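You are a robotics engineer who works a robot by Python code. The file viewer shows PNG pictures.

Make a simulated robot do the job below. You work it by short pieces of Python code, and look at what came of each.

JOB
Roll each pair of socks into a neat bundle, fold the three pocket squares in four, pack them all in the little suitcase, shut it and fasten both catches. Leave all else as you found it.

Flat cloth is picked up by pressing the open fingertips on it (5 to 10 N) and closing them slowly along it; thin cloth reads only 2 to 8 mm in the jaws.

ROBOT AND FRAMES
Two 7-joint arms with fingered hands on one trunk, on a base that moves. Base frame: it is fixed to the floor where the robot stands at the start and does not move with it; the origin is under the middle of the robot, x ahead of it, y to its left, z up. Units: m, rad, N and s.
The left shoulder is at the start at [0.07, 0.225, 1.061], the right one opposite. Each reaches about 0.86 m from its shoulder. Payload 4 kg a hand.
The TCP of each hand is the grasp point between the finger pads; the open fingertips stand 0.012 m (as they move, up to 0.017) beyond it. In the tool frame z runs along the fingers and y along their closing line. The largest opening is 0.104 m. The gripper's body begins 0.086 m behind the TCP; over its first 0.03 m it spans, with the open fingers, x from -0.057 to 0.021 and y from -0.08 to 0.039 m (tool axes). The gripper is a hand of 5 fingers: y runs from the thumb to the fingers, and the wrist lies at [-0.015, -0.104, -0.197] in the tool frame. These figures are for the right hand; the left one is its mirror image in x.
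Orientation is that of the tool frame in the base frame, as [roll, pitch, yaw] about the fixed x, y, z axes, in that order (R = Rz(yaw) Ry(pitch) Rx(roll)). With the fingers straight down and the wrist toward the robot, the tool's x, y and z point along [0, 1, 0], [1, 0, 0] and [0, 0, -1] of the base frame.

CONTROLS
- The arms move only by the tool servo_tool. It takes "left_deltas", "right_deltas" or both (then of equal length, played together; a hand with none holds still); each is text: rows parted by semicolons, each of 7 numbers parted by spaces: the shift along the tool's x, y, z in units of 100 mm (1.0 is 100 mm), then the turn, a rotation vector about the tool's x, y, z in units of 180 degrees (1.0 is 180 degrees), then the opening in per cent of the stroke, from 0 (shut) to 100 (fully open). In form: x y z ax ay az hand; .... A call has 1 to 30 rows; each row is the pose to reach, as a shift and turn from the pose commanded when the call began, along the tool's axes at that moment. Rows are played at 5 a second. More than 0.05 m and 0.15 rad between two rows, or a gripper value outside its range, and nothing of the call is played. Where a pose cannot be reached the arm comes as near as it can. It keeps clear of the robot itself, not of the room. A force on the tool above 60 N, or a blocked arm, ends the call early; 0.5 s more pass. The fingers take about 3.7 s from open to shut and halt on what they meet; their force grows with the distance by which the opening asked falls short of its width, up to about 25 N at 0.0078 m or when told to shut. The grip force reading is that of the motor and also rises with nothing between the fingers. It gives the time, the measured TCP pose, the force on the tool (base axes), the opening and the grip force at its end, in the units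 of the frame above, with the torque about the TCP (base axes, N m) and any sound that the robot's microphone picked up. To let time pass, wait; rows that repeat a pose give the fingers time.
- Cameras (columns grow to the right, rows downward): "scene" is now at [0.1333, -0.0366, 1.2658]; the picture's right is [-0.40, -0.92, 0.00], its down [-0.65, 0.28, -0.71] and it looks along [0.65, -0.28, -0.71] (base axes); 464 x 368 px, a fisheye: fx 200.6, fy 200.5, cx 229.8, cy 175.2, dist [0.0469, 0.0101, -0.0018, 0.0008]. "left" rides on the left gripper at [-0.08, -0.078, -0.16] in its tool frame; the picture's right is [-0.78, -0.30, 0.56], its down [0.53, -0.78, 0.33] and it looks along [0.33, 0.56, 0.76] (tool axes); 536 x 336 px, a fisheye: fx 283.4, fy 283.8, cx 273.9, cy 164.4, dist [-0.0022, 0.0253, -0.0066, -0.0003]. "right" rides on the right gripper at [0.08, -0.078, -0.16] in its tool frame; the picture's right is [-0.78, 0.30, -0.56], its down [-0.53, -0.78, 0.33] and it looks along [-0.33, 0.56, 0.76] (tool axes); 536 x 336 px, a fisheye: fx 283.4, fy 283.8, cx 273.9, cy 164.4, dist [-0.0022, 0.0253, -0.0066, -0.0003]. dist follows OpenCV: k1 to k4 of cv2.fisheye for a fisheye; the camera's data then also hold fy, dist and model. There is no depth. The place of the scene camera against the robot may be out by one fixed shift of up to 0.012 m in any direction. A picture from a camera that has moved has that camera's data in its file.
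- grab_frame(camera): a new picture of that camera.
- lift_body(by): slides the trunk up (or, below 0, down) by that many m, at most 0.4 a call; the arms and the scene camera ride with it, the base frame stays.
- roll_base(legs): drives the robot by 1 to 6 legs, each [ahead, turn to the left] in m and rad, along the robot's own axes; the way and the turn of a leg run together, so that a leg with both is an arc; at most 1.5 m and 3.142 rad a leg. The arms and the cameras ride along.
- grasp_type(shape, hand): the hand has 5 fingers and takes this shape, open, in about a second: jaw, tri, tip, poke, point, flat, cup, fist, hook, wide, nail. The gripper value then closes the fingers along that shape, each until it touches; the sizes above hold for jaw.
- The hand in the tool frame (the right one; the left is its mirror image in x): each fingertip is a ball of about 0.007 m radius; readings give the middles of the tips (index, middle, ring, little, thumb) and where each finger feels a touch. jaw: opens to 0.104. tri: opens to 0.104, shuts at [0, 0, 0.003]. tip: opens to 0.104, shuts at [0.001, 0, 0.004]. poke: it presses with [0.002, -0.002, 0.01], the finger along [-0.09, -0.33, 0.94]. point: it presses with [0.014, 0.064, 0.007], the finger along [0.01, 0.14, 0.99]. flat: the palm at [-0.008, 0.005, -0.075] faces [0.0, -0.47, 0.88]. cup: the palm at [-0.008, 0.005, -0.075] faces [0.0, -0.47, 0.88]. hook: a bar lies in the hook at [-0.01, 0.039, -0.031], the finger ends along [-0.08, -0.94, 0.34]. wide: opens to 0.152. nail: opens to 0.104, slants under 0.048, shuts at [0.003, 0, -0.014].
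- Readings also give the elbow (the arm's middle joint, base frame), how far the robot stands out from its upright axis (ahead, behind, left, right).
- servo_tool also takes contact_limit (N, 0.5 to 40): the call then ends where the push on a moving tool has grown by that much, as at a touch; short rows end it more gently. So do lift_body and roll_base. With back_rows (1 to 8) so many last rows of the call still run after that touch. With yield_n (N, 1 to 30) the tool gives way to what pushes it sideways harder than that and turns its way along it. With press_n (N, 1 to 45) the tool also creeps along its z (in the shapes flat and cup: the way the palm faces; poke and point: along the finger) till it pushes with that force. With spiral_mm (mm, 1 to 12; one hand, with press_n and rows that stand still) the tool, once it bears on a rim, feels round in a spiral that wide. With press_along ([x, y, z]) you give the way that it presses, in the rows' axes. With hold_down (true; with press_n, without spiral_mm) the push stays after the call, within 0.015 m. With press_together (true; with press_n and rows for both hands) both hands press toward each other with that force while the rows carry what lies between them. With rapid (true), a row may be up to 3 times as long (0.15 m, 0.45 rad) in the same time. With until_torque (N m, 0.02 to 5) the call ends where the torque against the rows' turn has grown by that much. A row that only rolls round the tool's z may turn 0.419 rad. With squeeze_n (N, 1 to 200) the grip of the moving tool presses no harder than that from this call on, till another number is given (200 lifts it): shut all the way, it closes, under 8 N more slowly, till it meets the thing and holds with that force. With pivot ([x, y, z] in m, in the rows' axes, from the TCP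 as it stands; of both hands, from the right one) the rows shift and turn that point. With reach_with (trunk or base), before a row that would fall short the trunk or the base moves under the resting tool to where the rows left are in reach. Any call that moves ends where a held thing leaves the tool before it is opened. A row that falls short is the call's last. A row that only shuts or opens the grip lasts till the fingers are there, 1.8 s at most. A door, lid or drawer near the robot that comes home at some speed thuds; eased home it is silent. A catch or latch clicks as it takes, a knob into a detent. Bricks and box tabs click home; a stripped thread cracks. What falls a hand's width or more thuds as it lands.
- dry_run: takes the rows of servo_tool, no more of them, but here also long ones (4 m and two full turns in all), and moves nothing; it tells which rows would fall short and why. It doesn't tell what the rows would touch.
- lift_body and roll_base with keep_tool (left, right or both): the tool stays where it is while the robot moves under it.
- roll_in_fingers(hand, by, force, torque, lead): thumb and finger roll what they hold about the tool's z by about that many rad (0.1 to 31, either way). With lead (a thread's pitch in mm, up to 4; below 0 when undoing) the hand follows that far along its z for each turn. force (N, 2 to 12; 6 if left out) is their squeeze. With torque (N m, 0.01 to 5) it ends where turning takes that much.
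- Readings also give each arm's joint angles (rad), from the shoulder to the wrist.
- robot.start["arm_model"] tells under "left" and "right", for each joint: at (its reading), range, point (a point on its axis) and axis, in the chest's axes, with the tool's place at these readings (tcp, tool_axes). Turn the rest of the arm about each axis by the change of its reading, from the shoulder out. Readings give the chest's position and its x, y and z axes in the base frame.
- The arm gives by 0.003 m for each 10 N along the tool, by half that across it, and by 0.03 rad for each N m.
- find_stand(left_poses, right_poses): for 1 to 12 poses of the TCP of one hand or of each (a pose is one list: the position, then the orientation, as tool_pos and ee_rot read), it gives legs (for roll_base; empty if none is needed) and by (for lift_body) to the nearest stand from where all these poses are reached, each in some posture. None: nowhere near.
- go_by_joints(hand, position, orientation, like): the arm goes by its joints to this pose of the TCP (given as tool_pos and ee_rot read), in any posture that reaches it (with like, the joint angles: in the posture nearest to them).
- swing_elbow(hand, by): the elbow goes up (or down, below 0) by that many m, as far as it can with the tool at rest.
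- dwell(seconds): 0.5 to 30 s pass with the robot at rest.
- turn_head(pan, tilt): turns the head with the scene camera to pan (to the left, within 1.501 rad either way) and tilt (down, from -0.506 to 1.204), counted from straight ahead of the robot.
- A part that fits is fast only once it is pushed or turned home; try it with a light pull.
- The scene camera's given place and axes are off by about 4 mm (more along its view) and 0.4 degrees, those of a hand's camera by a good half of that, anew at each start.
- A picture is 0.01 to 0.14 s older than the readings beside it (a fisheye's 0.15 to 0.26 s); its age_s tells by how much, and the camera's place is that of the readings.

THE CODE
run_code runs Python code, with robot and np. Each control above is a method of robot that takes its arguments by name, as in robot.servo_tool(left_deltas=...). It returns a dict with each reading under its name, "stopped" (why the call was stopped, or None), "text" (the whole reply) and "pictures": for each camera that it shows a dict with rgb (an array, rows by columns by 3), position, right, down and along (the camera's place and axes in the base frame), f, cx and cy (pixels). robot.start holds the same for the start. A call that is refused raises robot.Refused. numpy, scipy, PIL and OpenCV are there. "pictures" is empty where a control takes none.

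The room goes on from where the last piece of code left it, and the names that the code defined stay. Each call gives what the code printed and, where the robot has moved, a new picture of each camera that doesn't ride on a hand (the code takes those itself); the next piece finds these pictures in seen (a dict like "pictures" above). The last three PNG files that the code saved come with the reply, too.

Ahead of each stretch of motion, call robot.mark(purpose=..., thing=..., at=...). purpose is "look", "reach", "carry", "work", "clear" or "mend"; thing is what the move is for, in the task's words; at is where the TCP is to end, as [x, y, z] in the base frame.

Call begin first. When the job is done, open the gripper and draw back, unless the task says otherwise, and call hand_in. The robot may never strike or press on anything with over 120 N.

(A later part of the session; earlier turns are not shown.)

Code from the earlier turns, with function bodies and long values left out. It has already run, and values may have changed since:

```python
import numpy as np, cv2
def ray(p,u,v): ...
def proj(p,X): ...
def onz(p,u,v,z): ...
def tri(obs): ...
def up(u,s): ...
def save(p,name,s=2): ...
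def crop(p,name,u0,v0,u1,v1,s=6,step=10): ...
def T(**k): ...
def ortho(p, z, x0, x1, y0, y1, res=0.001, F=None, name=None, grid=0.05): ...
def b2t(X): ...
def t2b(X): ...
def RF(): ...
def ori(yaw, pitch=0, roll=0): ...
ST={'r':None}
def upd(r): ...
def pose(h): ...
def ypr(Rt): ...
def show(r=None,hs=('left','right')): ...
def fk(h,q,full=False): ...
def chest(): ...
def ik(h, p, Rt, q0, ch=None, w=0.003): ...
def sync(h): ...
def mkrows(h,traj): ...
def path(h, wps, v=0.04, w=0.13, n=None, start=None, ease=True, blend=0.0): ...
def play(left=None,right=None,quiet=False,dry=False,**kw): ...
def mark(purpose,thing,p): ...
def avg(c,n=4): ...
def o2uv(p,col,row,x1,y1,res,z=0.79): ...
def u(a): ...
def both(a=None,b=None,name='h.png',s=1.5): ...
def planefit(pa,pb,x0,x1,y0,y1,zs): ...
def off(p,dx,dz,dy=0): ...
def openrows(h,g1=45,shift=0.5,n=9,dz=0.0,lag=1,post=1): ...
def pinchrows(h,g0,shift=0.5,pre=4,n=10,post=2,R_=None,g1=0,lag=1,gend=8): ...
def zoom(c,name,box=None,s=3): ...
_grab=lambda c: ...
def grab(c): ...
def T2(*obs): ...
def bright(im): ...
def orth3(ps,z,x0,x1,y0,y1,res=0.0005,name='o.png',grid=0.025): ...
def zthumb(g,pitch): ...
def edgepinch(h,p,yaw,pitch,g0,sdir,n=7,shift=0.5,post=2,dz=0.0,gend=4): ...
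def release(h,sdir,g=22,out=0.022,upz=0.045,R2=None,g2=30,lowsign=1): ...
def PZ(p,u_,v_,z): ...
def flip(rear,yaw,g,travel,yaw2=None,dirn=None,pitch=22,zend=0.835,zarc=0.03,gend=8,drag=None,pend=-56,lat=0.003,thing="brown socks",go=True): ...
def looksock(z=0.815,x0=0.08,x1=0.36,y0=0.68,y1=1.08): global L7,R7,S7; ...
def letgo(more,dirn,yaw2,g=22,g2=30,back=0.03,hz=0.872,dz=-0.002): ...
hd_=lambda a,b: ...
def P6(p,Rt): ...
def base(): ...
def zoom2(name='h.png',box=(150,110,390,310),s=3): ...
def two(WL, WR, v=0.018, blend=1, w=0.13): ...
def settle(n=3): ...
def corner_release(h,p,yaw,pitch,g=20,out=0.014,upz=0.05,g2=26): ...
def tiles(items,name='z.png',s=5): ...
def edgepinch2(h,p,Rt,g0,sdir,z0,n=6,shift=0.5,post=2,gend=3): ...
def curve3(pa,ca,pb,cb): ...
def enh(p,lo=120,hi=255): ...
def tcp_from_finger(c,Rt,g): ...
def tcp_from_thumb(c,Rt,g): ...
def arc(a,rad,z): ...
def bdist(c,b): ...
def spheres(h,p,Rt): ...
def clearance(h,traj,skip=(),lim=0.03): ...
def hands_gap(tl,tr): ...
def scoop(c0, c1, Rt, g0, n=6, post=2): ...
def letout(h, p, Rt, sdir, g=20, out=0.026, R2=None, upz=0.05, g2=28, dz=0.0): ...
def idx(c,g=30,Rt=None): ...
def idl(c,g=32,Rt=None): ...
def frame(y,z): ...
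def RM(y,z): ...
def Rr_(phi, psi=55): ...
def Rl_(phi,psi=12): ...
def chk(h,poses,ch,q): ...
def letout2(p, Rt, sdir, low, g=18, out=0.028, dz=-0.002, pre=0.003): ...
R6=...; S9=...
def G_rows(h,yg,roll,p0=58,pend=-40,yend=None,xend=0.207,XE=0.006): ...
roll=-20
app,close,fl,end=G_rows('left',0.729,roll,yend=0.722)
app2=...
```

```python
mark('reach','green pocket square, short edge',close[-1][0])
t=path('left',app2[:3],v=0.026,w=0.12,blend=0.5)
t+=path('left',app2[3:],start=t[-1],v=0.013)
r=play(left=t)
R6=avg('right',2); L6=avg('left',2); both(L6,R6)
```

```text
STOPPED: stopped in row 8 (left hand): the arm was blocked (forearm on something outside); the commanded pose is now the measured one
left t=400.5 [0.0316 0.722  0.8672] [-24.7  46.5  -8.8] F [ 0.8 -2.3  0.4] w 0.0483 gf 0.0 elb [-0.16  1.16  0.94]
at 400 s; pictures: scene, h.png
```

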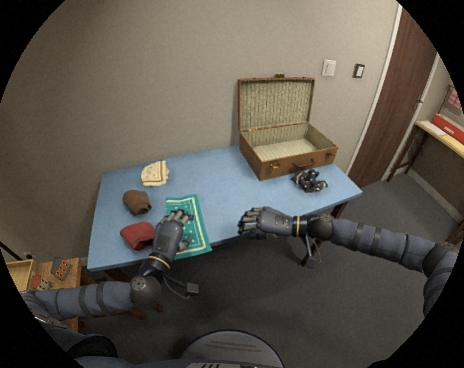

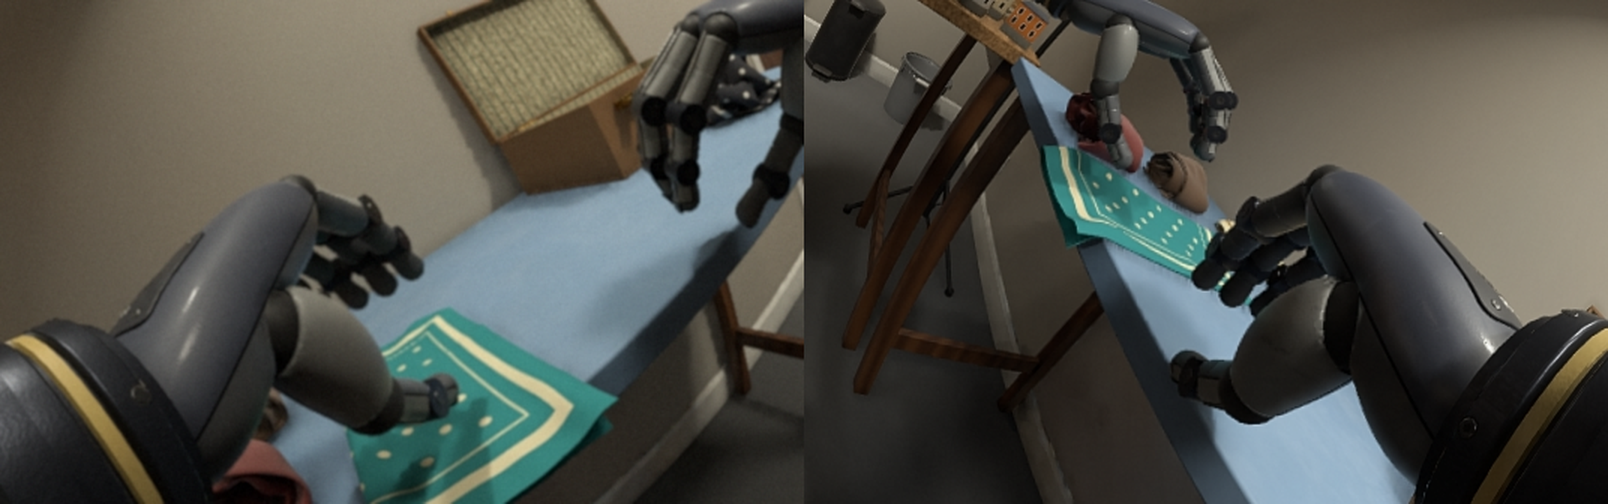

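```python
print([l for l in r['text'].split('\n') if 'lean' in l or 'sound' in l or 'stopped' in l or 'heard' in l or 'left_joint' in l or 'left_elbow' in l])
S10=avg('scene',4)
tiles([(S9,(0,230,110,345)),(S10,(0,230,110,345))],s=7)
crop(R6,'a.png',60,0,200,70,s=8,step=10)
```

```text
['left_joint angles: [0.059, 0.946, -0.883, 2.379, -0.841, -1.014, 1.592]', 'left_elbow: [0.558, 0.973, 0.936]', 'the left forearm leant on something, up to 35 N', 'stopped in row 8 (left hand): the arm was blocked (forearm on something outside); the commanded pose is now the measured one']
at 400 s; pictures: z.png, a.png
```

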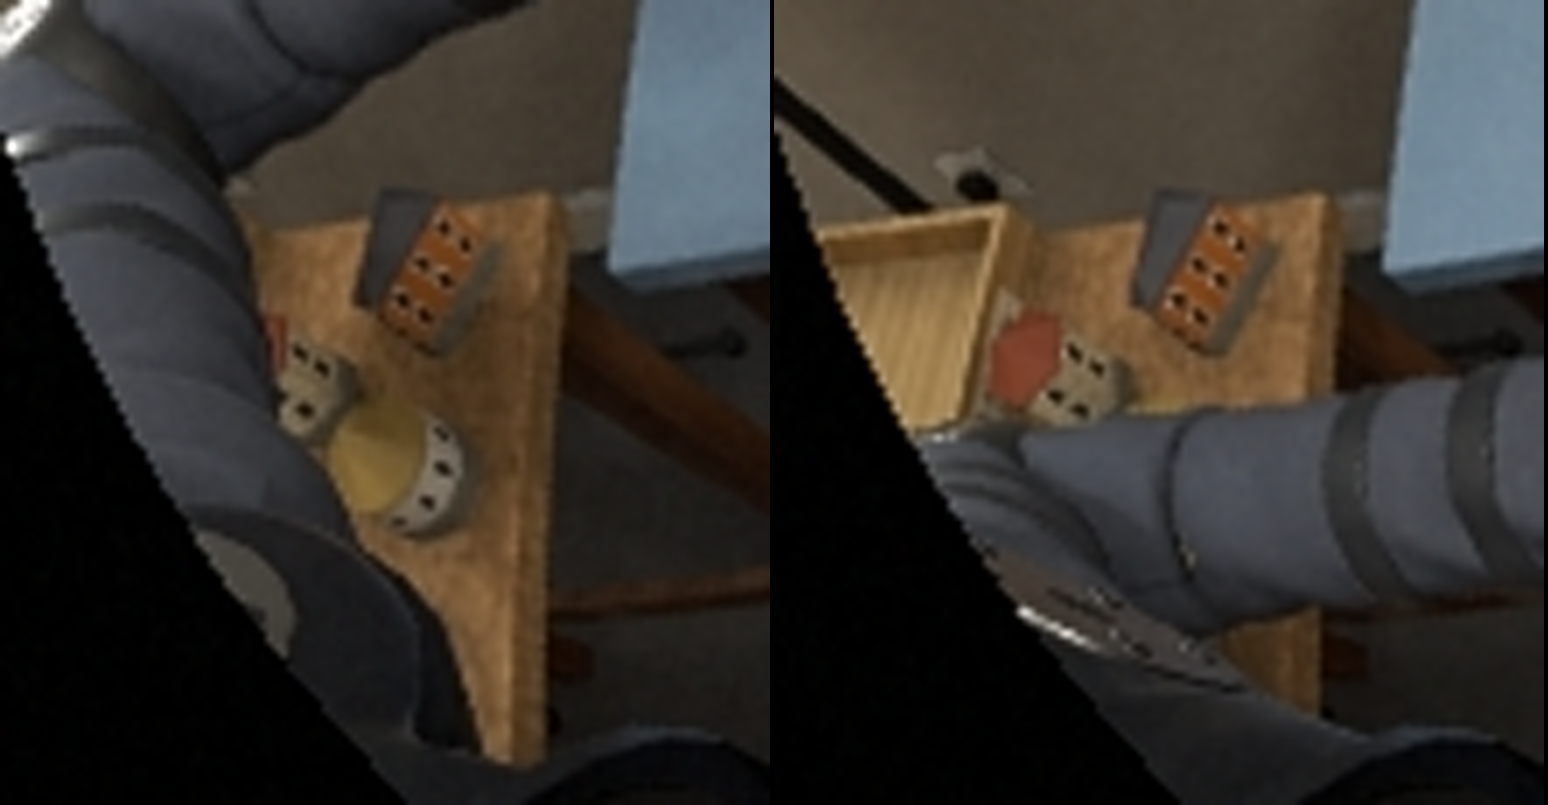

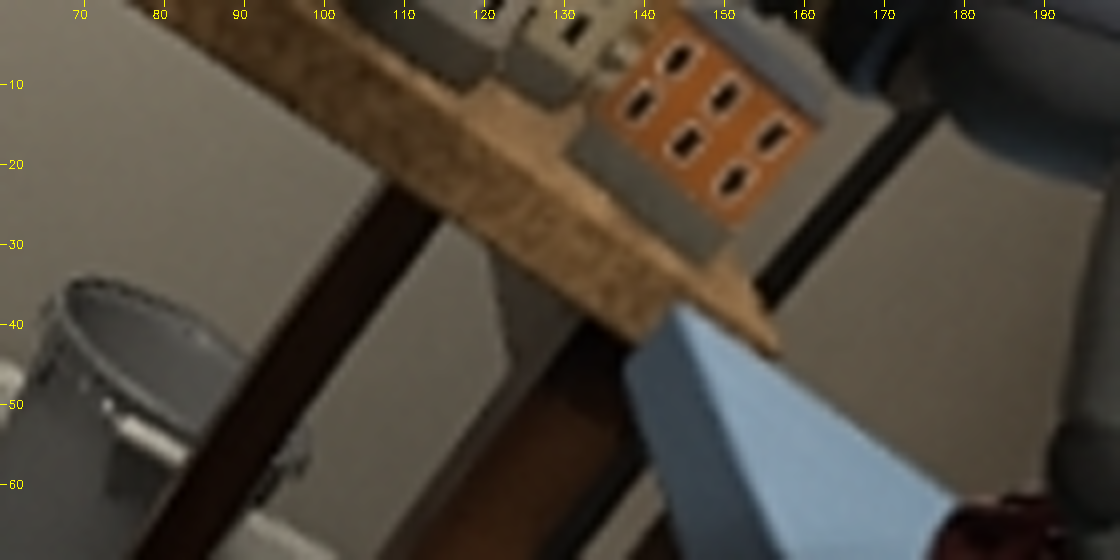

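```python
mark('mend','left elbow clear of the neighbouring table',(0.06,0.80,1.02))
r=robot.swing_elbow(hand='left',by=0.07); upd(r); sync('left'); show(r,('left',))
t=path('left',[(np.array([0.06,0.72,0.92]),ori(-40,28,-4),40),(np.array([0.10,0.72,1.0]),ori(-55,12,0),34)],v=0.03,blend=1)
r=play(left=t)
S10=avg('scene',4)
tiles([(S9,(0,230,110,345)),(S10,(0,230,110,345))],s=7)
```

```text
left t=402.0 [0.0317 0.7223 0.8669] [-24.7  46.5  -8.8] F [ 0.5 -4.   0.8] w 0.0483 gf 0.1 elb [-0.06  1.14  1.01]
left t=404.1 [0.1007 0.7201 1.0013] [-54.9  11.9  -0. ] F [-0.6 -2.1  0.1] w 0.0353 gf 0.1 elb [-0.03  1.15  1.14]
at 404 s; pictures: scene, z.png
```

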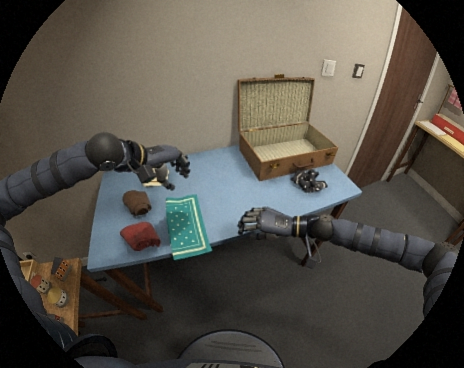

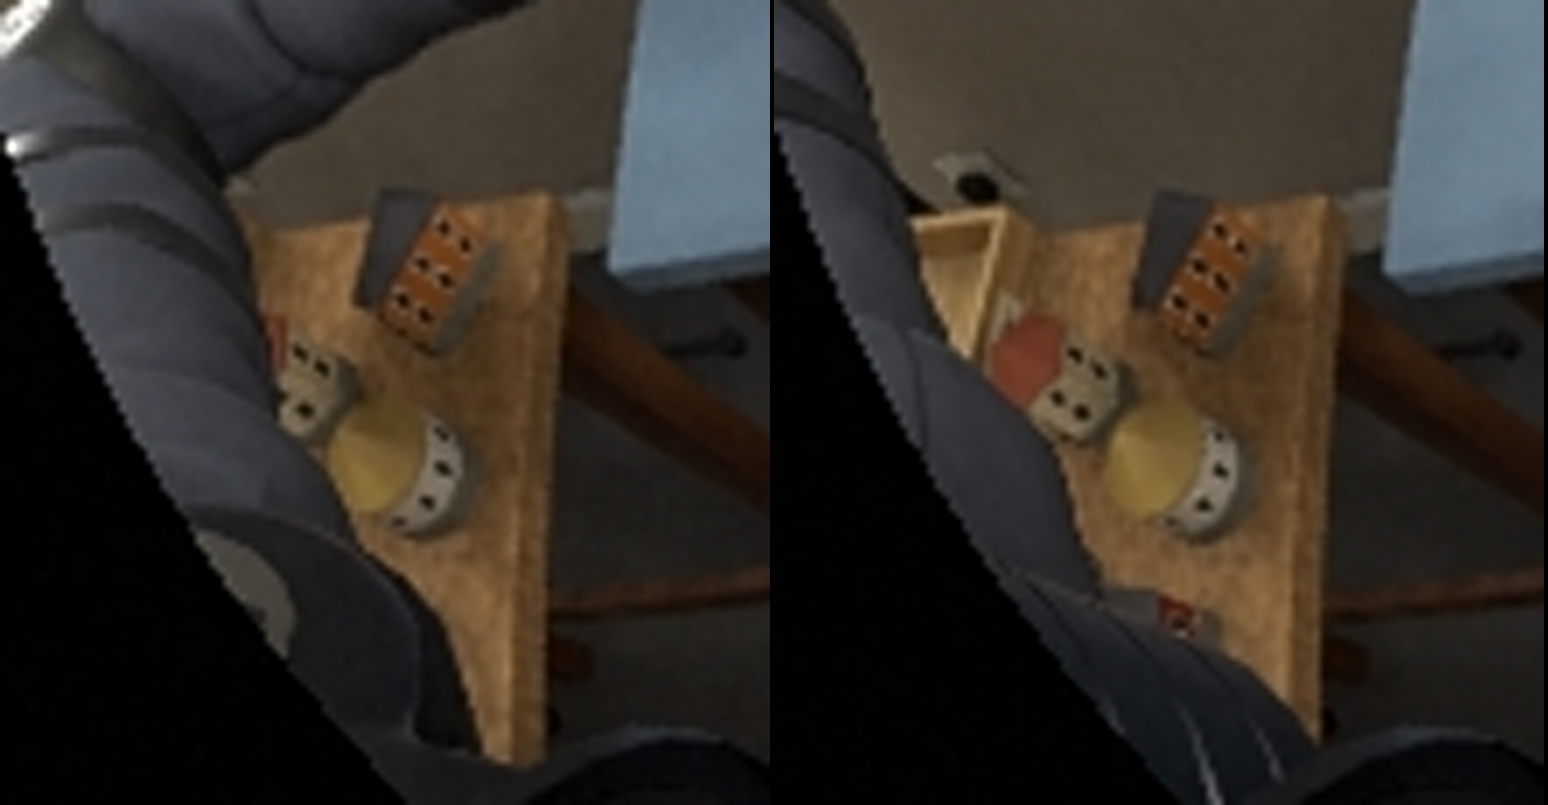

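```python
mark('reach','green pocket square, short edge',(-0.005,0.73,0.808))
r=robot.roll_base(legs=[[0,0.70]],keep_tool='right'); upd(r); sync('left'); sync('right'); show(r); print(base())
r=robot.turn_head(pan=-0.35,tilt=0.85); upd(r)
roll=18
app,close,fl,end=G_rows('right',0.737,roll,yend=0.730)
app2=[(np.array([-0.035,0.65,0.825]),ori(25,54,6),44),(tcp_from_thumb((-0.038,0.732,0.776),ori(2,59,roll),48),ori(2,59,roll),48),app[-1]]
t=path('right',app2+[close[-1]]+fl+end+[(end[0][0]+[0.035,0,0],end[0][1],18)],v=0.05,w=0.14)
print(len(t)); clearance('right',t)
d=play(right=t[:30],dry=True); print(d['text'][:330])
S9=avg('scene',3); R6=avg('right',2)
orth3([S9,R6],0.802,-0.06,0.28,0.58,0.88,res=0.0006,grid=0.025)
```

```text
left t=410.4 [0.0019 1.0828 1.    ] [-15.   12.   -0.1] F [ 2.1 -0.1  1.6] w 0.0355 gf 0.0 elb [-0.38  1.33  1.14]
right t=410.4 [-0.0205  0.5582  0.8412] [62.  39.8 -8.4] F [3.3 0.1 2.5] w 0.03 gf 0.0 elb [-0.24  0.25  1.19]
[-0.4476  0.7629  0.254 ]
21
right clear {}
right hand would fall short: row 12, 13, 14, 15, 16, 17, 18, 19, 20, 21 (row 12: joint 5 at its end (1 is at the shoulder); short by 0.01 m and 0.087 rad; another posture of the arm reaches the last pose; with reach_with the robot looks for a place from which the rows are in reach)
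right fingertips at the last pose, as now bent (base frame): [[0.798, 0.432, 0.814], [0.79, 0.417, 0.809], [0.783, 0.401, 0.808], [0.782, 0.382, 0.812], [0.762, 0.437, 0.842]]
right hand would fall short: row 12, 13, 14, 15, 16, 17, 18, 19, 20, 21 (row 12: joint 5 at its end (1 is at the shoulder); short by 0.01 m and 0.087 rad; another posture of the arm reaches the last pose; with reach_with the robot looks for a place from which the rows are in reach)
right fingertips at the last pose, as now bent
at 412 s; pictures: scene, o.png
```

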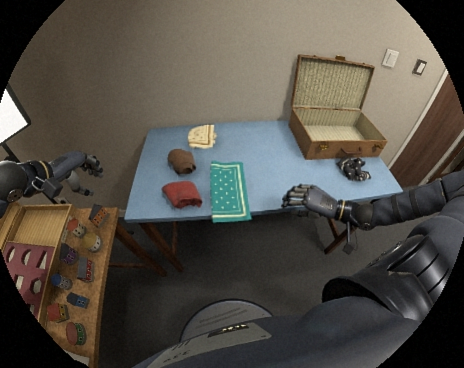

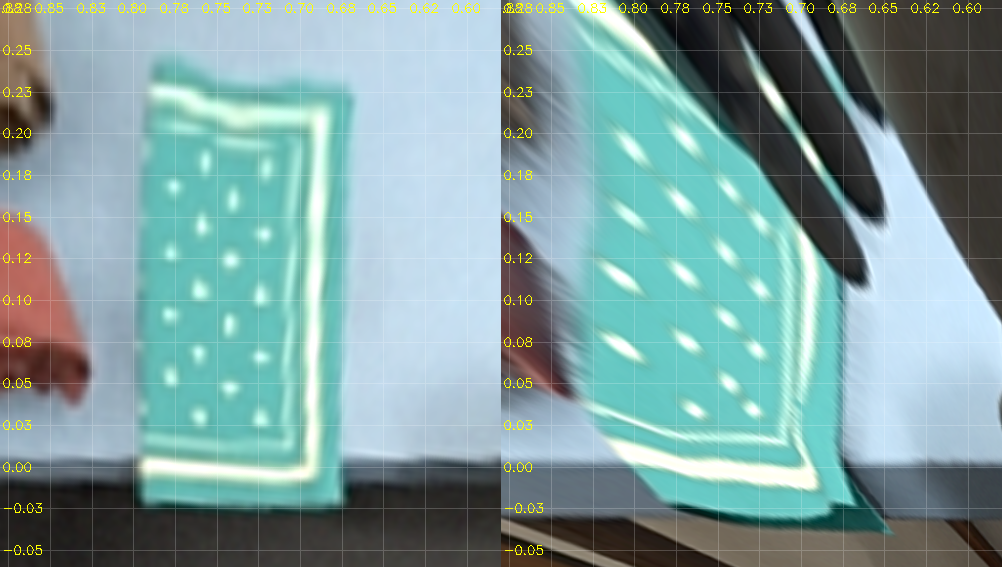

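```python
qR=np.array(ST['r']['right_joint angles']); print(qR)
keys=[(w[0],w[1]) for w in app2+[close[-1]]+fl+end]
ch=(*base(),1.14)
chk('right',keys,ch,qR)
print()
qa=np.array([0.3,0.6,-0.9,2.2,-0.3,-0.8,1.0])
chk('right',keys,ch,qa);
```

```text
[ 0.026  1.758 -1.075  2.135  1.063  0.737 -0.136]
right [-0.035  0.65   0.825] err 0.0001 0.0 [-0.1   1.25 -1.1   2.27  1.62  1.05 -0.91] [-0.25  0.26  1.02]
right [-0.023  0.732  0.806] err 0.0 0.0 [-0.06  0.77 -1.12  2.1   1.61  1.19 -1.15] [-0.28  0.35  0.89]
right [0.01  0.736 0.8  ] err 0.0 0.0 [-0.    0.73 -1.08  2.05  1.7   1.16 -1.16] [-0.26  0.37  0.88]
right [-0.002  0.736  0.812] err 0.0 0.0 [-0.02  0.73 -1.08  2.1   1.7   1.18 -1.2 ] [-0.27  0.36  0.88]
right [0.012 0.737 0.845] err 0.0 0.0 [ 0.12  0.8  -1.02  2.37  2.32  1.24 -1.52] [-0.23  0.35  0.9 ]
right [0.06  0.735 0.882] err 0.0121 0.067 [ 0.06 -0.35 -0.07  2.36  2.84  1.51 -2.98] [-0.31  0.68  0.83]
right [0.13  0.732 0.882] err 0.0112 0.068 [ 0.61 -0.34  0.25  1.84  2.84  1.95 -2.98] [-0.16  0.71  0.9 ]
right [0.182 0.731 0.858] err 0.0038 0.024 [ 0.89 -0.24  0.47  1.29  2.84  1.97 -2.98] [-0.09  0.69  0.95]
right [0.207 0.73  0.829] err 0.0 0.0 [ 0.99 -0.16  0.55  0.97  2.84  1.86 -2.97] [-0.06  0.67  0.98]

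right [-0.035  0.65   0.825] err 0.0001 0.0 [-0.05  1.26 -1.16  2.27 -1.52 -1.07  2.23] [-0.25  0.26  1.02]
right [-0.023  0.732  0.806] err 0.0 0.0 [-0.02  0.78 -1.16  2.1  -1.51 -1.22  2.  ] [-0.27  0.35  0.89]
right [0.01  0.736 0.8  ] err 0.0 0.0 [ 0.04  0.74 -1.12  2.05 -1.43 -1.19  1.98] [-0.25  0.36  0.88]
right [-0.002  0.736  0.812] err 0.0 0.0 [ 0.02  0.75 -1.13  2.1  -1.43 -1.21  1.94] [-0.26  0.36  0.89]
right [0.012 0.737 0.845] err 0.0 0.0 [ 0.15  0.81 -1.06  2.37 -0.82 -1.26  1.65] [-0.22  0.35  0.91]
right [0.06  0.735 0.882] err 0.0 0.0 [ 0.52  0.82 -0.8   2.36  0.23 -1.45  1.4 ] [-0.14  0.37  0.94]
right [0.13  0.732 0.882] err 0.0 0.0 [ 0.77  0.66 -0.64  1.85  0.84 -1.6   1.11] [-0.08  0.43  0.96]
right [0.182 0.731 0.858] err 0.0 0.0 [ 0.95  0.49 -0.64  1.3   1.   -1.69  0.88] [-0.05  0.48  0.98]
right [0.207 0.73  0.829] err 0.0 0.0 [ 1.03  0.4  -0.67  0.97  1.01 -1.65  0.74] [-0.03  0.52  0.99]
at 412 s; pictures: none, as the robot has not moved
```

```python
rest=[app2[1],app2[2],close[-1]]+fl+end+[(end[0][0]+[0.035,0,0],end[0][1],18)]
cands={'A':[(np.array([0.0,0.60,0.87]),ori(55,12,0),36),(np.array([0.01,0.69,0.875]),ori(22,25,10),44),(np.array([-0.022,0.725,0.835]),ori(6,52,16),48)],
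'B':[(np.array([0.0,0.60,0.87]),ori(70,15,0),36),(np.array([0.02,0.66,0.885]),ori(45,5,5),40),(np.array([0.01,0.70,0.875]),ori(15,25,10),44),(np.array([-0.022,0.725,0.835]),ori(6,52,16),48)],
'C':[(np.array([0.0,0.60,0.86]),ori(80,25,0),36),(np.array([0.02,0.66,0.885]),ori(65,0,5),40),(np.array([0.01,0.70,0.875]),ori(15,20,10),44),(np.array([-0.022,0.725,0.835]),ori(6,52,16),48)]}
for k,c in cands.items():
    t=path('right',c,v=0.05,w=0.14)+rest
    d=play(right=t,dry=True); print(k,len(t),d['text'][:200].split('\n')[0])
    q=qR
    for p,Rt,g in t[:len(t)-len(rest)]:
        q,*_=ik('right',p,Rt,q,ch=ch)
    print(np.round(q,2))
```

```text
every row is in reach
right fingertips at the last pose, as now bent (base frame): [[0.798, 0.432, 0.814], [0.79, 0.417, 0.809], [0.783, 0.401, 0.808], [0.782, 0.382, 0.812], [0.762, 0.437, 0.842]]
A 22 every row is in reach
[-0.1   0.84 -1.01  2.3  -1.29 -1.09  1.82]
right hand would fall short: row 12, 13, 14, 15, 16, 17, 18, 19, 20, 21, 23, 24, 25 (row 12: joint 1, 4 at its end (1 is at the shoulder); short by 0.011 m and 0.157 rad; another posture of the arm reaches the last pose; with reach_with the robot looks for a place from which the rows are in reach)
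right fingertips at the last pose, as now bent (base frame): [[0.798, 0.432, 0.814], [0.79, 0.417, 0.809], [0.783, 0.401, 0.808], [0.782, 0.382, 0.812], [0.762, 0.437, 0.842]]
B 25 right hand would fall short: row 12, 13, 14, 15, 16, 17, 18, 19, 20, 21, 23, 24, 25 (row 12: joint 1, 4 at its end (1 is at the shoulder); short by 0.011 m and 0.157 rad; another posture of the arm re
[-1.13  2.55  0.09  2.49 -0.61 -1.61  2.75]
right hand would fall short: row 14, 15, 16, 17, 18, 19, 20, 21, 22, 23, 24, 26, 27, 28 (row 14: joint 1, 4 at its end (1 is at the shoulder); short by 0.003 m and 0.07 rad; another posture of the arm reaches the last pose; with reach_with the robot looks for a place from which the rows are in reach)
right fingertips at the last pose, as now bent (base frame): [[0.798, 0.432, 0.814], [0.79, 0.417, 0.809], [0.783, 0.401, 0.808], [0.782, 0.382, 0.812], [0.762, 0.437, 0.842]]
C 28 right hand would fall short: row 14, 15, 16, 17, 18, 19, 20, 21, 22, 23, 24, 26, 27, 28 (row 14: joint 1, 4 at its end (1 is at the shoulder); short by 0.003 m and 0.07 rad; another posture of the arm
[-1.13  2.55  0.09  2.49 -0.61 -1.61  2.75]
at 412 s; pictures: scene
```

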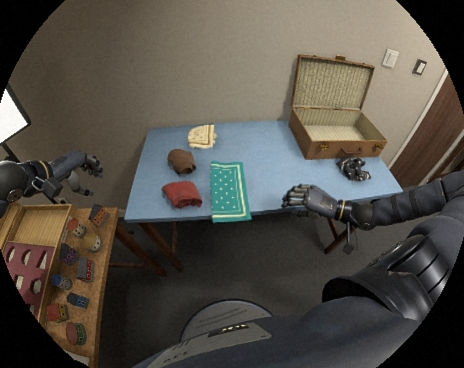

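```python
t=path('right',cands['A']+[app2[1]],v=0.04,w=0.14,blend=0.5)
t+=path('right',[app2[2]],start=t[-1],v=0.014); print(len(t))
d=play(right=t+[close[-1]]+fl+end,dry=True); print(d['text'][:100])
if 'every row is in reach' in d['text']:
    r=play(right=t); print(r['right_joint angles'])
    R6=avg('right',2); crop(enh(R6,0,200),'a.png',130,90,400,320,s=4,step=20)
```

```text
18
every row is in reach
right fingertips at the last pose, as now bent (base frame): [[0.765, 0.444, 0.814], [0.757, 0.429, 0.809], [0.75, 0.413, 0.808], [0.749, 0.395, 0.812], [0.729, 0.449, 0.842]]
every row is in reach
right fingertips at the last pose, as now bent (base frame): [[0.765, 0.444, 0
right t=415.8 [0.0103 0.7363 0.8002] [-0.1 58.1 18.5] F [ 2.9 -2.2  2.3] w 0.0488 gf 0.0 elb [-0.24  0.36  0.89]
[0.11, 0.771, -1.21, 2.042, -1.403, -1.244, 2.012]
at 416 s; pictures: scene, a.png
```

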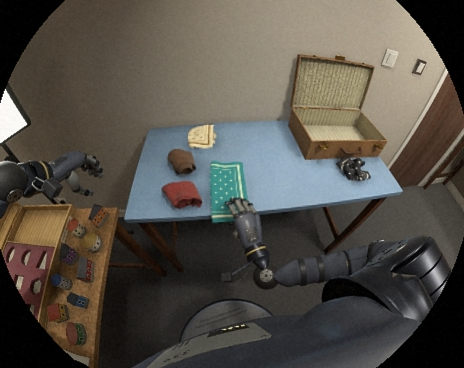

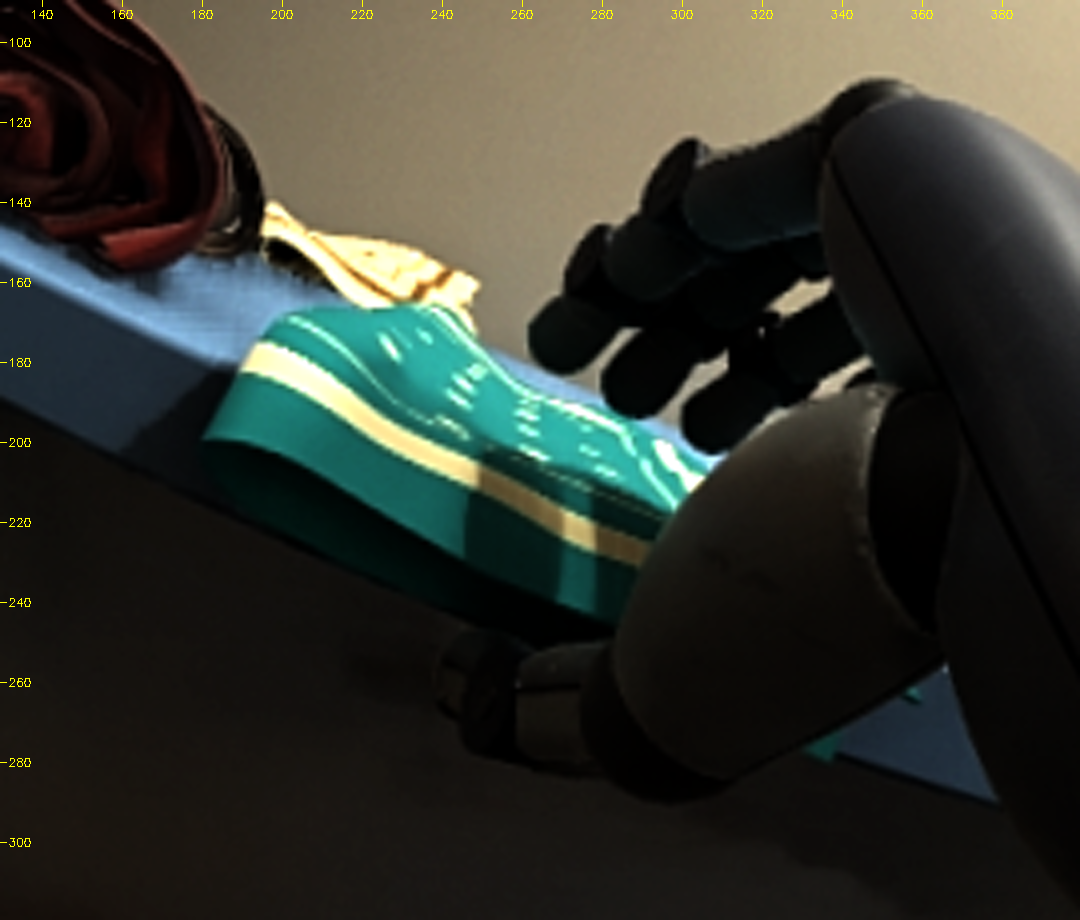

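```python
r=play(right=close,squeeze_n=12); print(r['right_fingertips'])
R6=avg('right',2); crop(enh(R6,0,200),'a.png',130,90,400,320,s=4,step=20)
```

```text
right t=418.8 [-0.0013  0.736   0.8128] [-0.  58.1 18.3] F [ 4.6 -2.1  4.4] w 0.0 gf 12.0 elb [-0.24  0.36  0.9 ]
[[0.0041, 0.002, 0.0038], [-0.0107, 0.0032, 0.0053], [-0.0282, 0.0001, -0.0005], [-0.0429, 0.0022, -0.0118], [-0.0002, -0.0122, 0.0038]]
at 419 s; pictures: scene, a.png
```

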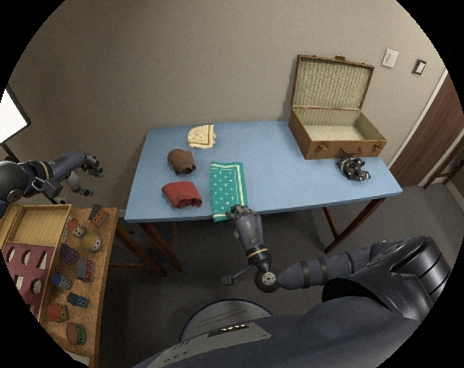

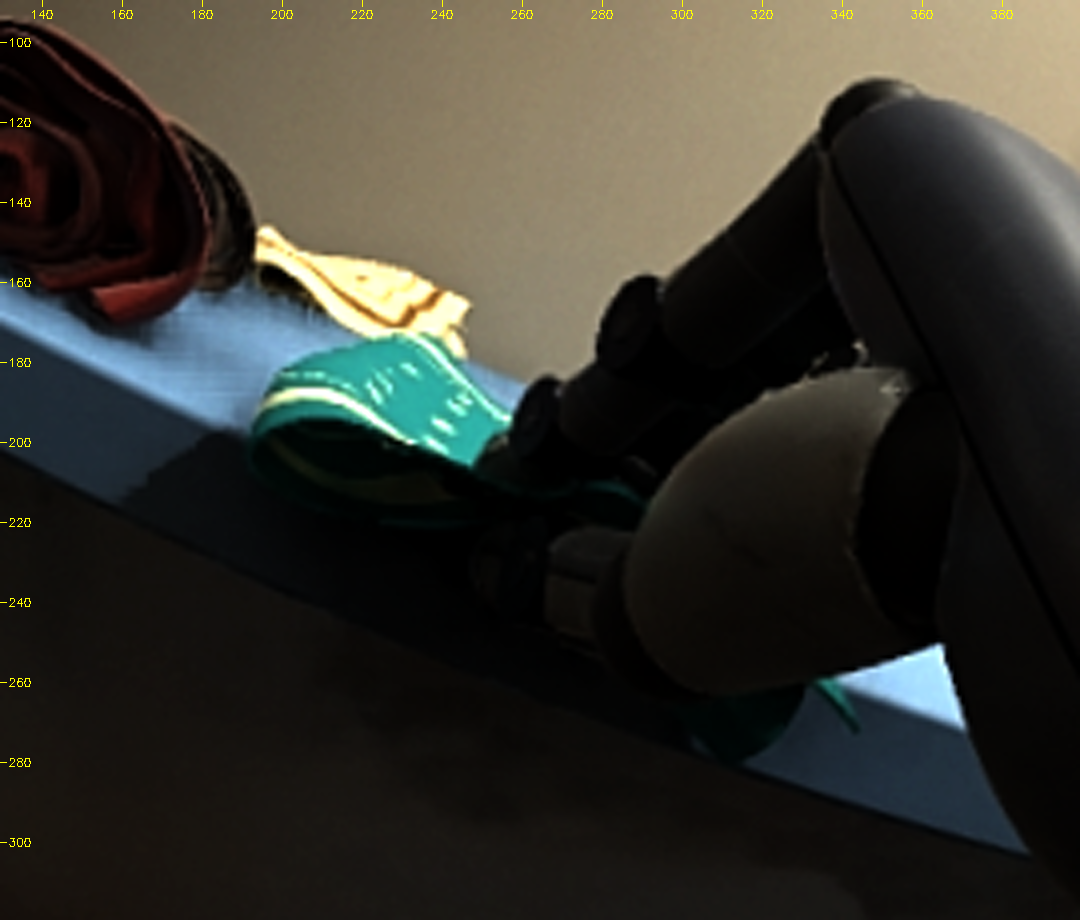

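```python
mark('work','green pocket square, second fold',end[0][0])
t=path('right',[(np.array([-0.002,0.736,0.828]),ori(0,52,18),0)]+fl,v=0.016,w=0.1,blend=1); print(len(t))
r=play(right=t)
S9=avg('scene',3); R6=avg('right',2); save(R6,'a.png',2); crop(S9,'c.png',185,135,275,230,s=9,step=10)
```

```text
18
right t=422.9 [0.1823 0.7304 0.8585] [ -0.1 -34.2  18.1] F [ 0.4 -1.4  2. ] w 0.0 gf 12.0 elb [-0.04  0.48  0.99]
at 423 s; pictures: scene, a.png, c.png
```

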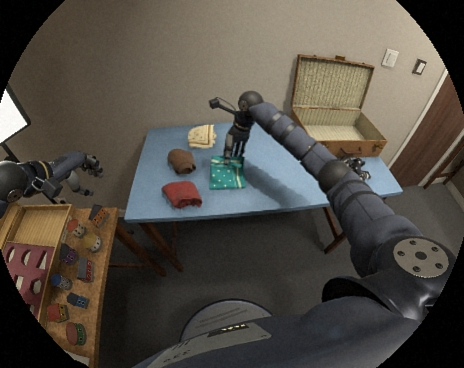

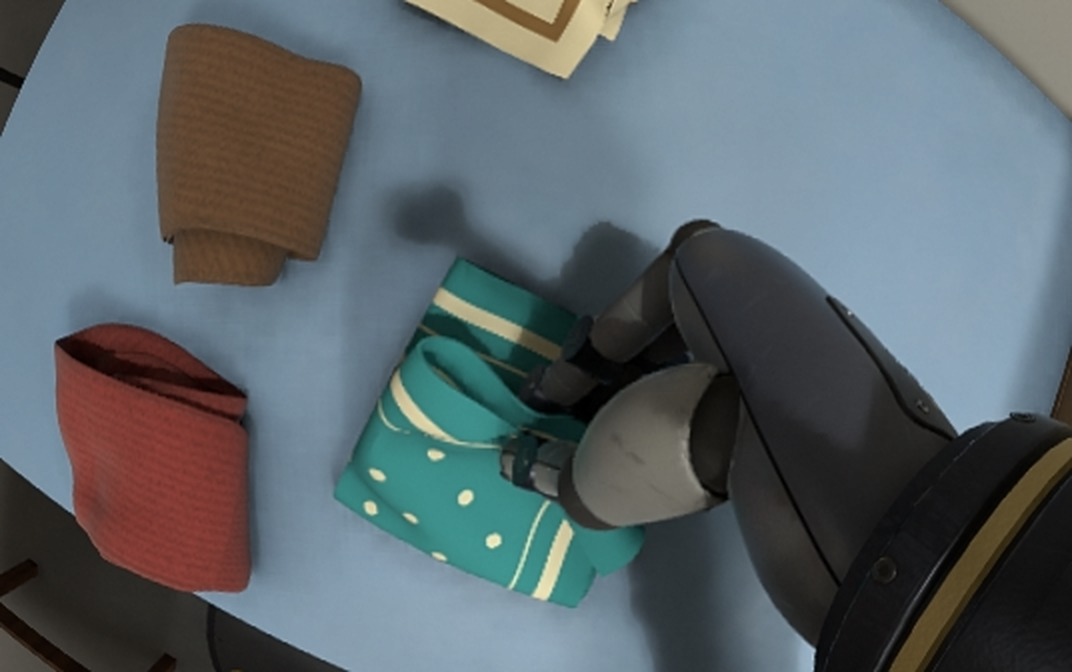

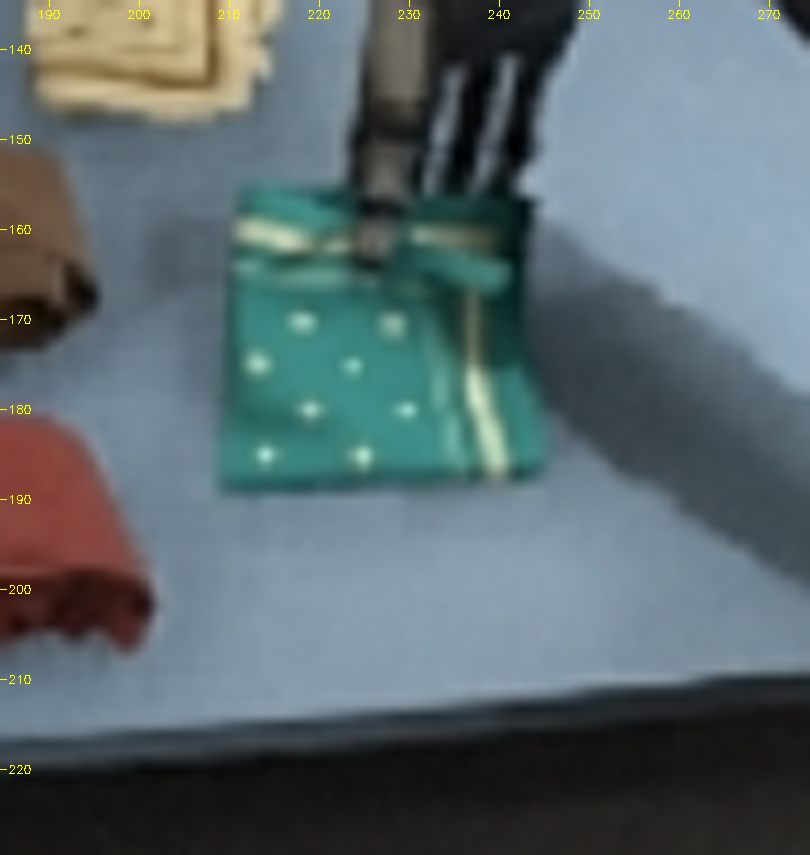

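```python
for z in (0.805,0.815): PZ(R6,230,129.5,z); PZ(R6,288,153,z); PZ(R6,167,247,z); PZ(R6,289,303,z)
crop(enh(R6,0,220),'a.png',160,120,340,310,s=5,step=10)
for pe in (-48,-56):
    t=path('right',[(np.array([0.21,0.730,0.832]),ori(0,pe,14),0),(np.array([0.245,0.730,0.835]),ori(0,pe,14),18)],v=0.02)
    d=play(right=t,dry=True); print(pe,d['text'][:150].split('\n')[0]); clearance('right',t)
```

```text
[0.2289 0.7836 0.805 ]
[0.2307 0.7296 0.805 ]
[0.1078 0.796  0.805 ]
[0.1008 0.6692 0.805 ]
[0.2285 0.7825 0.815 ]
[0.2302 0.7307 0.815 ]
[0.1123 0.7944 0.815 ]
[0.1056 0.6728 0.815 ]
right hand would fall short: row 4, 5 (row 4: joint 4 at its end (1 is at the shoulder); short by 0.008 m and 0.0 rad; no clear posture reaches the last pose from here; it does with the base 0.1 m ahead and 0.0 to the left; it does with the tool turned by [0.052, -0.401, -0.332] rad about the base axes; with reach_with the robot looks for a place from which the rows are in reach)
right fingertips at the last pose, as now bent (base frame): [[0.785, 0.435, 0.831], [0.777, 0.422, 0.828], [0.77, 0.406, 0.831], [0.769, 0.387, 0.835], [0.774, 0.433, 0.841]]
-48 right hand would fall short: row 4, 5 (row 4: joint 4 at its end (1 is at the shoulder); short by 0.008 m and 0.0 rad; no clear posture reaches the la
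right clear {}
right hand would fall short: row 4, 5, 6 (row 4: the arm is stretched; short by 0.009 m and 0.052 rad; no clear posture reaches the last pose from here; it does with the base 0.1 m ahead and 0.0 to the left; it does with the tool turned by [0.0, -0.384, -0.349] rad about the base axes; with reach_with the robot looks for a place from which the rows are in reach)
right fingertips at the last pose, as now bent (base frame): [[0.785, 0.435, 0.831], [0.776, 0.422, 0.829], [0.769, 0.407, 0.832], [0.769, 0.387, 0.835], [0.774, 0.433, 0.842]]
-56 right hand would fall short: row 4, 5, 6 (row 4: the arm is stretched; short by 0.009 m and 0.052 rad; no clear posture reaches the last pose from her
right clear {}
at 423 s; pictures: scene, a.png
```

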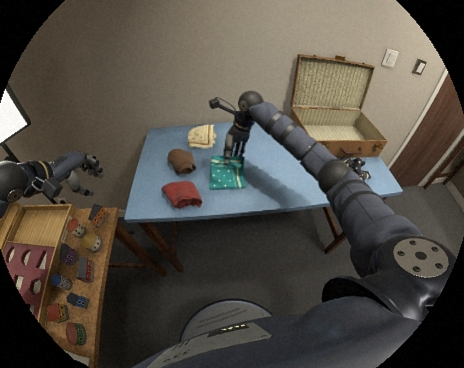

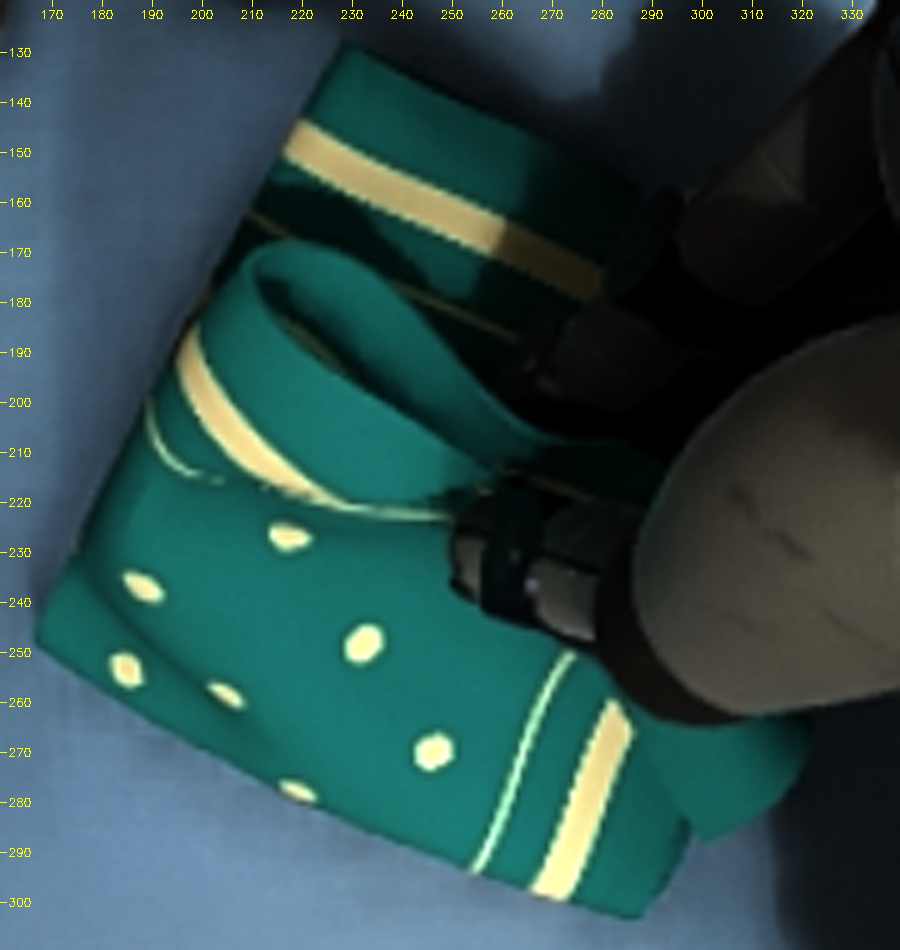

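```python
Re=ori(0,-50,16); pe=np.array([0.211,0.731,0.829])
t=path('right',[(np.array([0.202,0.731,0.846]),ori(0,-45,17),0),(pe,Re,0)],v=0.011,w=0.08,blend=0.6)
c=pe+Re.apply([0,0.005,0.004]); t2=[]
for g,gs,o,pt in [(8,2,0.002,-50),(11,6,0.003,-50),(16,11,0.005,-49),(18,16,0.011,-47),(18,18,0.02,-44),(18,18,0.030,-41)]:
    Rt=ori(0,pt,16); t2.append((tcp_from_finger(c+[o,0,0],Rt,gs),Rt,g))
t2+=path('right',[(t2[-1][0]+[0.008,-0.004,0.025],ori(0,-34,16),22),(np.array([0.225,0.70,0.90]),ori(10,-15,10),28)],start=t2[-1],v=0.022,blend=0.7)
d=play(right=t+t2,dry=True); print(d['text'][:250].split('\n')[0])
if 'every row is in reach' in d['text']:
    r=play(right=t)
    mark('clear','green pocket square',t2[-1][0])
    r=play(right=t2)
    S9=avg('scene',3); R6=avg('right',2); save(R6,'a.png',2); crop(S9,'c.png',185,135,275,230,s=9,step=10)
```

```text
every row is in reach
right fingertips at the last pose, as now bent (base frame): [[0.757, 0.413, 0.897], [0.754, 0.398, 0.893], [0.748, 0.382, 0.896], [0.748, 0.364, 0.904], [0.743, 0.41, 0.899]]
every row is in reach
right t=424.6 [0.211  0.7306 0.829 ] [  0.1 -49.9  16.1] F [ 1.4 -0.6  1.4] w 0.0 gf 12.5 elb [-0.01  0.57  1.04]
right t=427.4 [0.2242 0.6999 0.9002] [ 10.  -14.7  10. ] F [ 0.9  1.  -0.1] w 0.03 gf 0.0 elb [-0.04  0.45  1.02]
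at 427 s; pictures: scene, a.png, c.png
```

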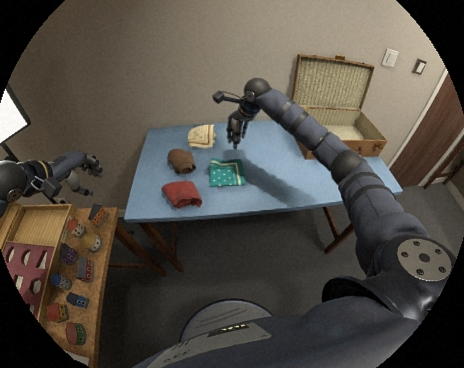

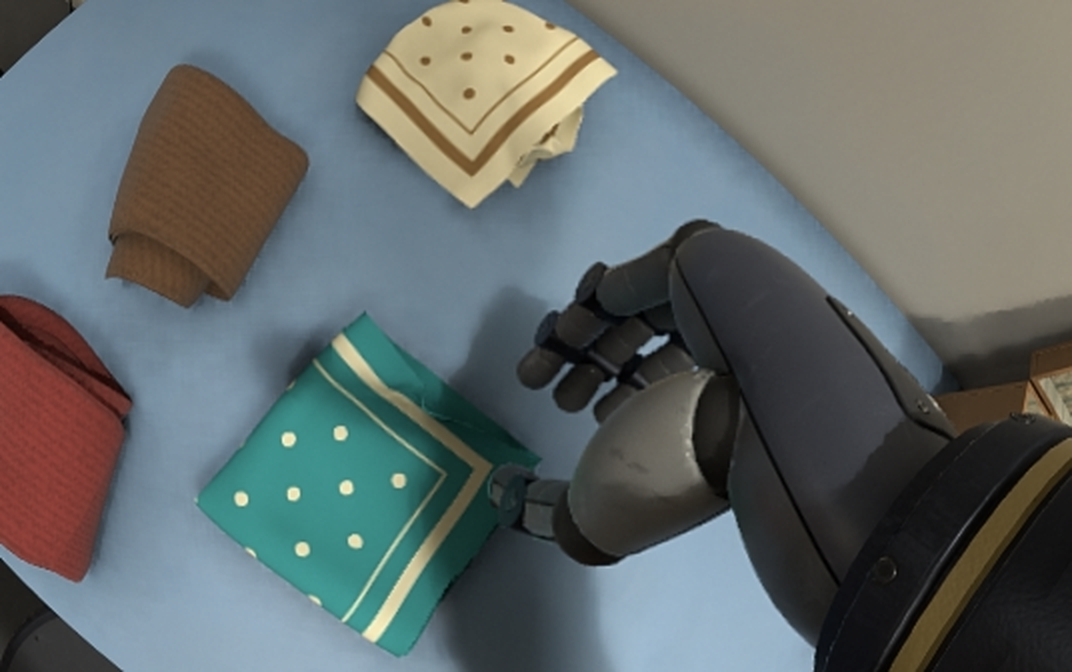

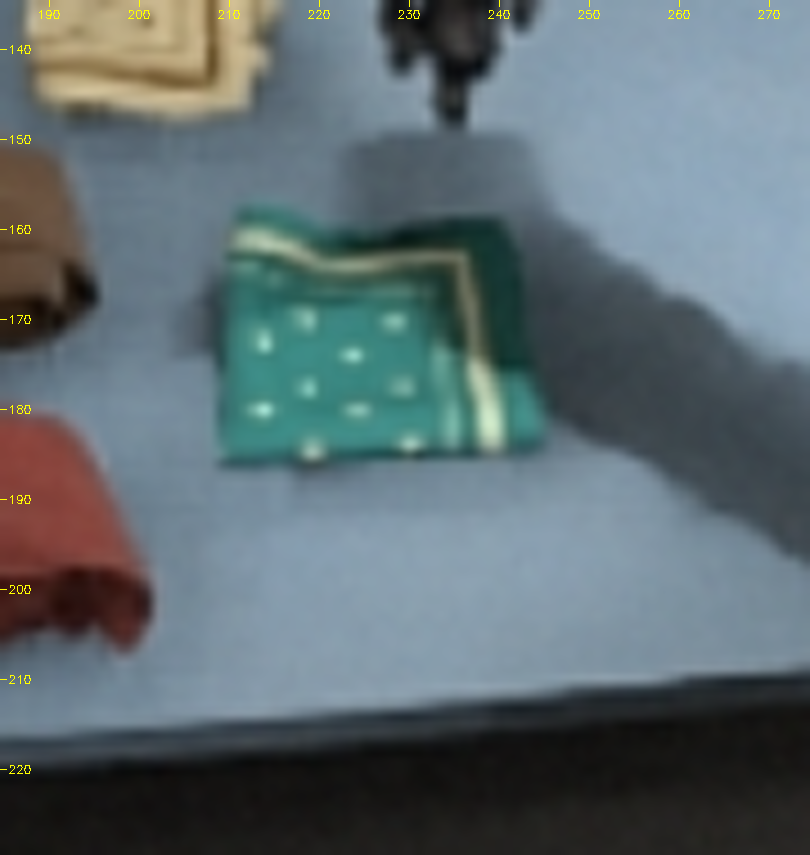

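```python
W=[(np.array([0.11,0.56,0.93]),ori(0,5,4),32),(np.array([0.055,0.38,0.93]),ori(-22,18,0),34),(np.array([0.06,0.28,0.915]),ori(-30,22,0),34)]
t=path('right',W,v=0.04,blend=1.2); clearance('right',t)
d=play(right=t,dry=True); print(d['text'][:250].split('\n')[0])
if 'every row is in reach' in d['text']:
    mark('reach','black pocket square',(0.12,0.2,0.84))
    r=play(right=t)
    S9=avg('scene',6); R6=avg('right',6); save(R6,'a.png',2); crop(enh(S9,0,160),'c.png',330,145,380,190,s=18,step=5)
```

```text
right clear {}
every row is in reach
right fingertips at the last pose, as now bent (base frame): [[0.471, 0.059, 0.919], [0.459, 0.048, 0.919], [0.445, 0.038, 0.923], [0.432, 0.031, 0.935], [0.441, 0.086, 0.904]]
every row is in reach
right t=430.6 [0.06   0.2793 0.9144] [-30.1  22.    0.2] F [0.3 0.1 0.1] w 0.0357 gf 0.0 elb [-0.32  0.25  1.25]
at 431 s; pictures: scene, a.png, c.png
```

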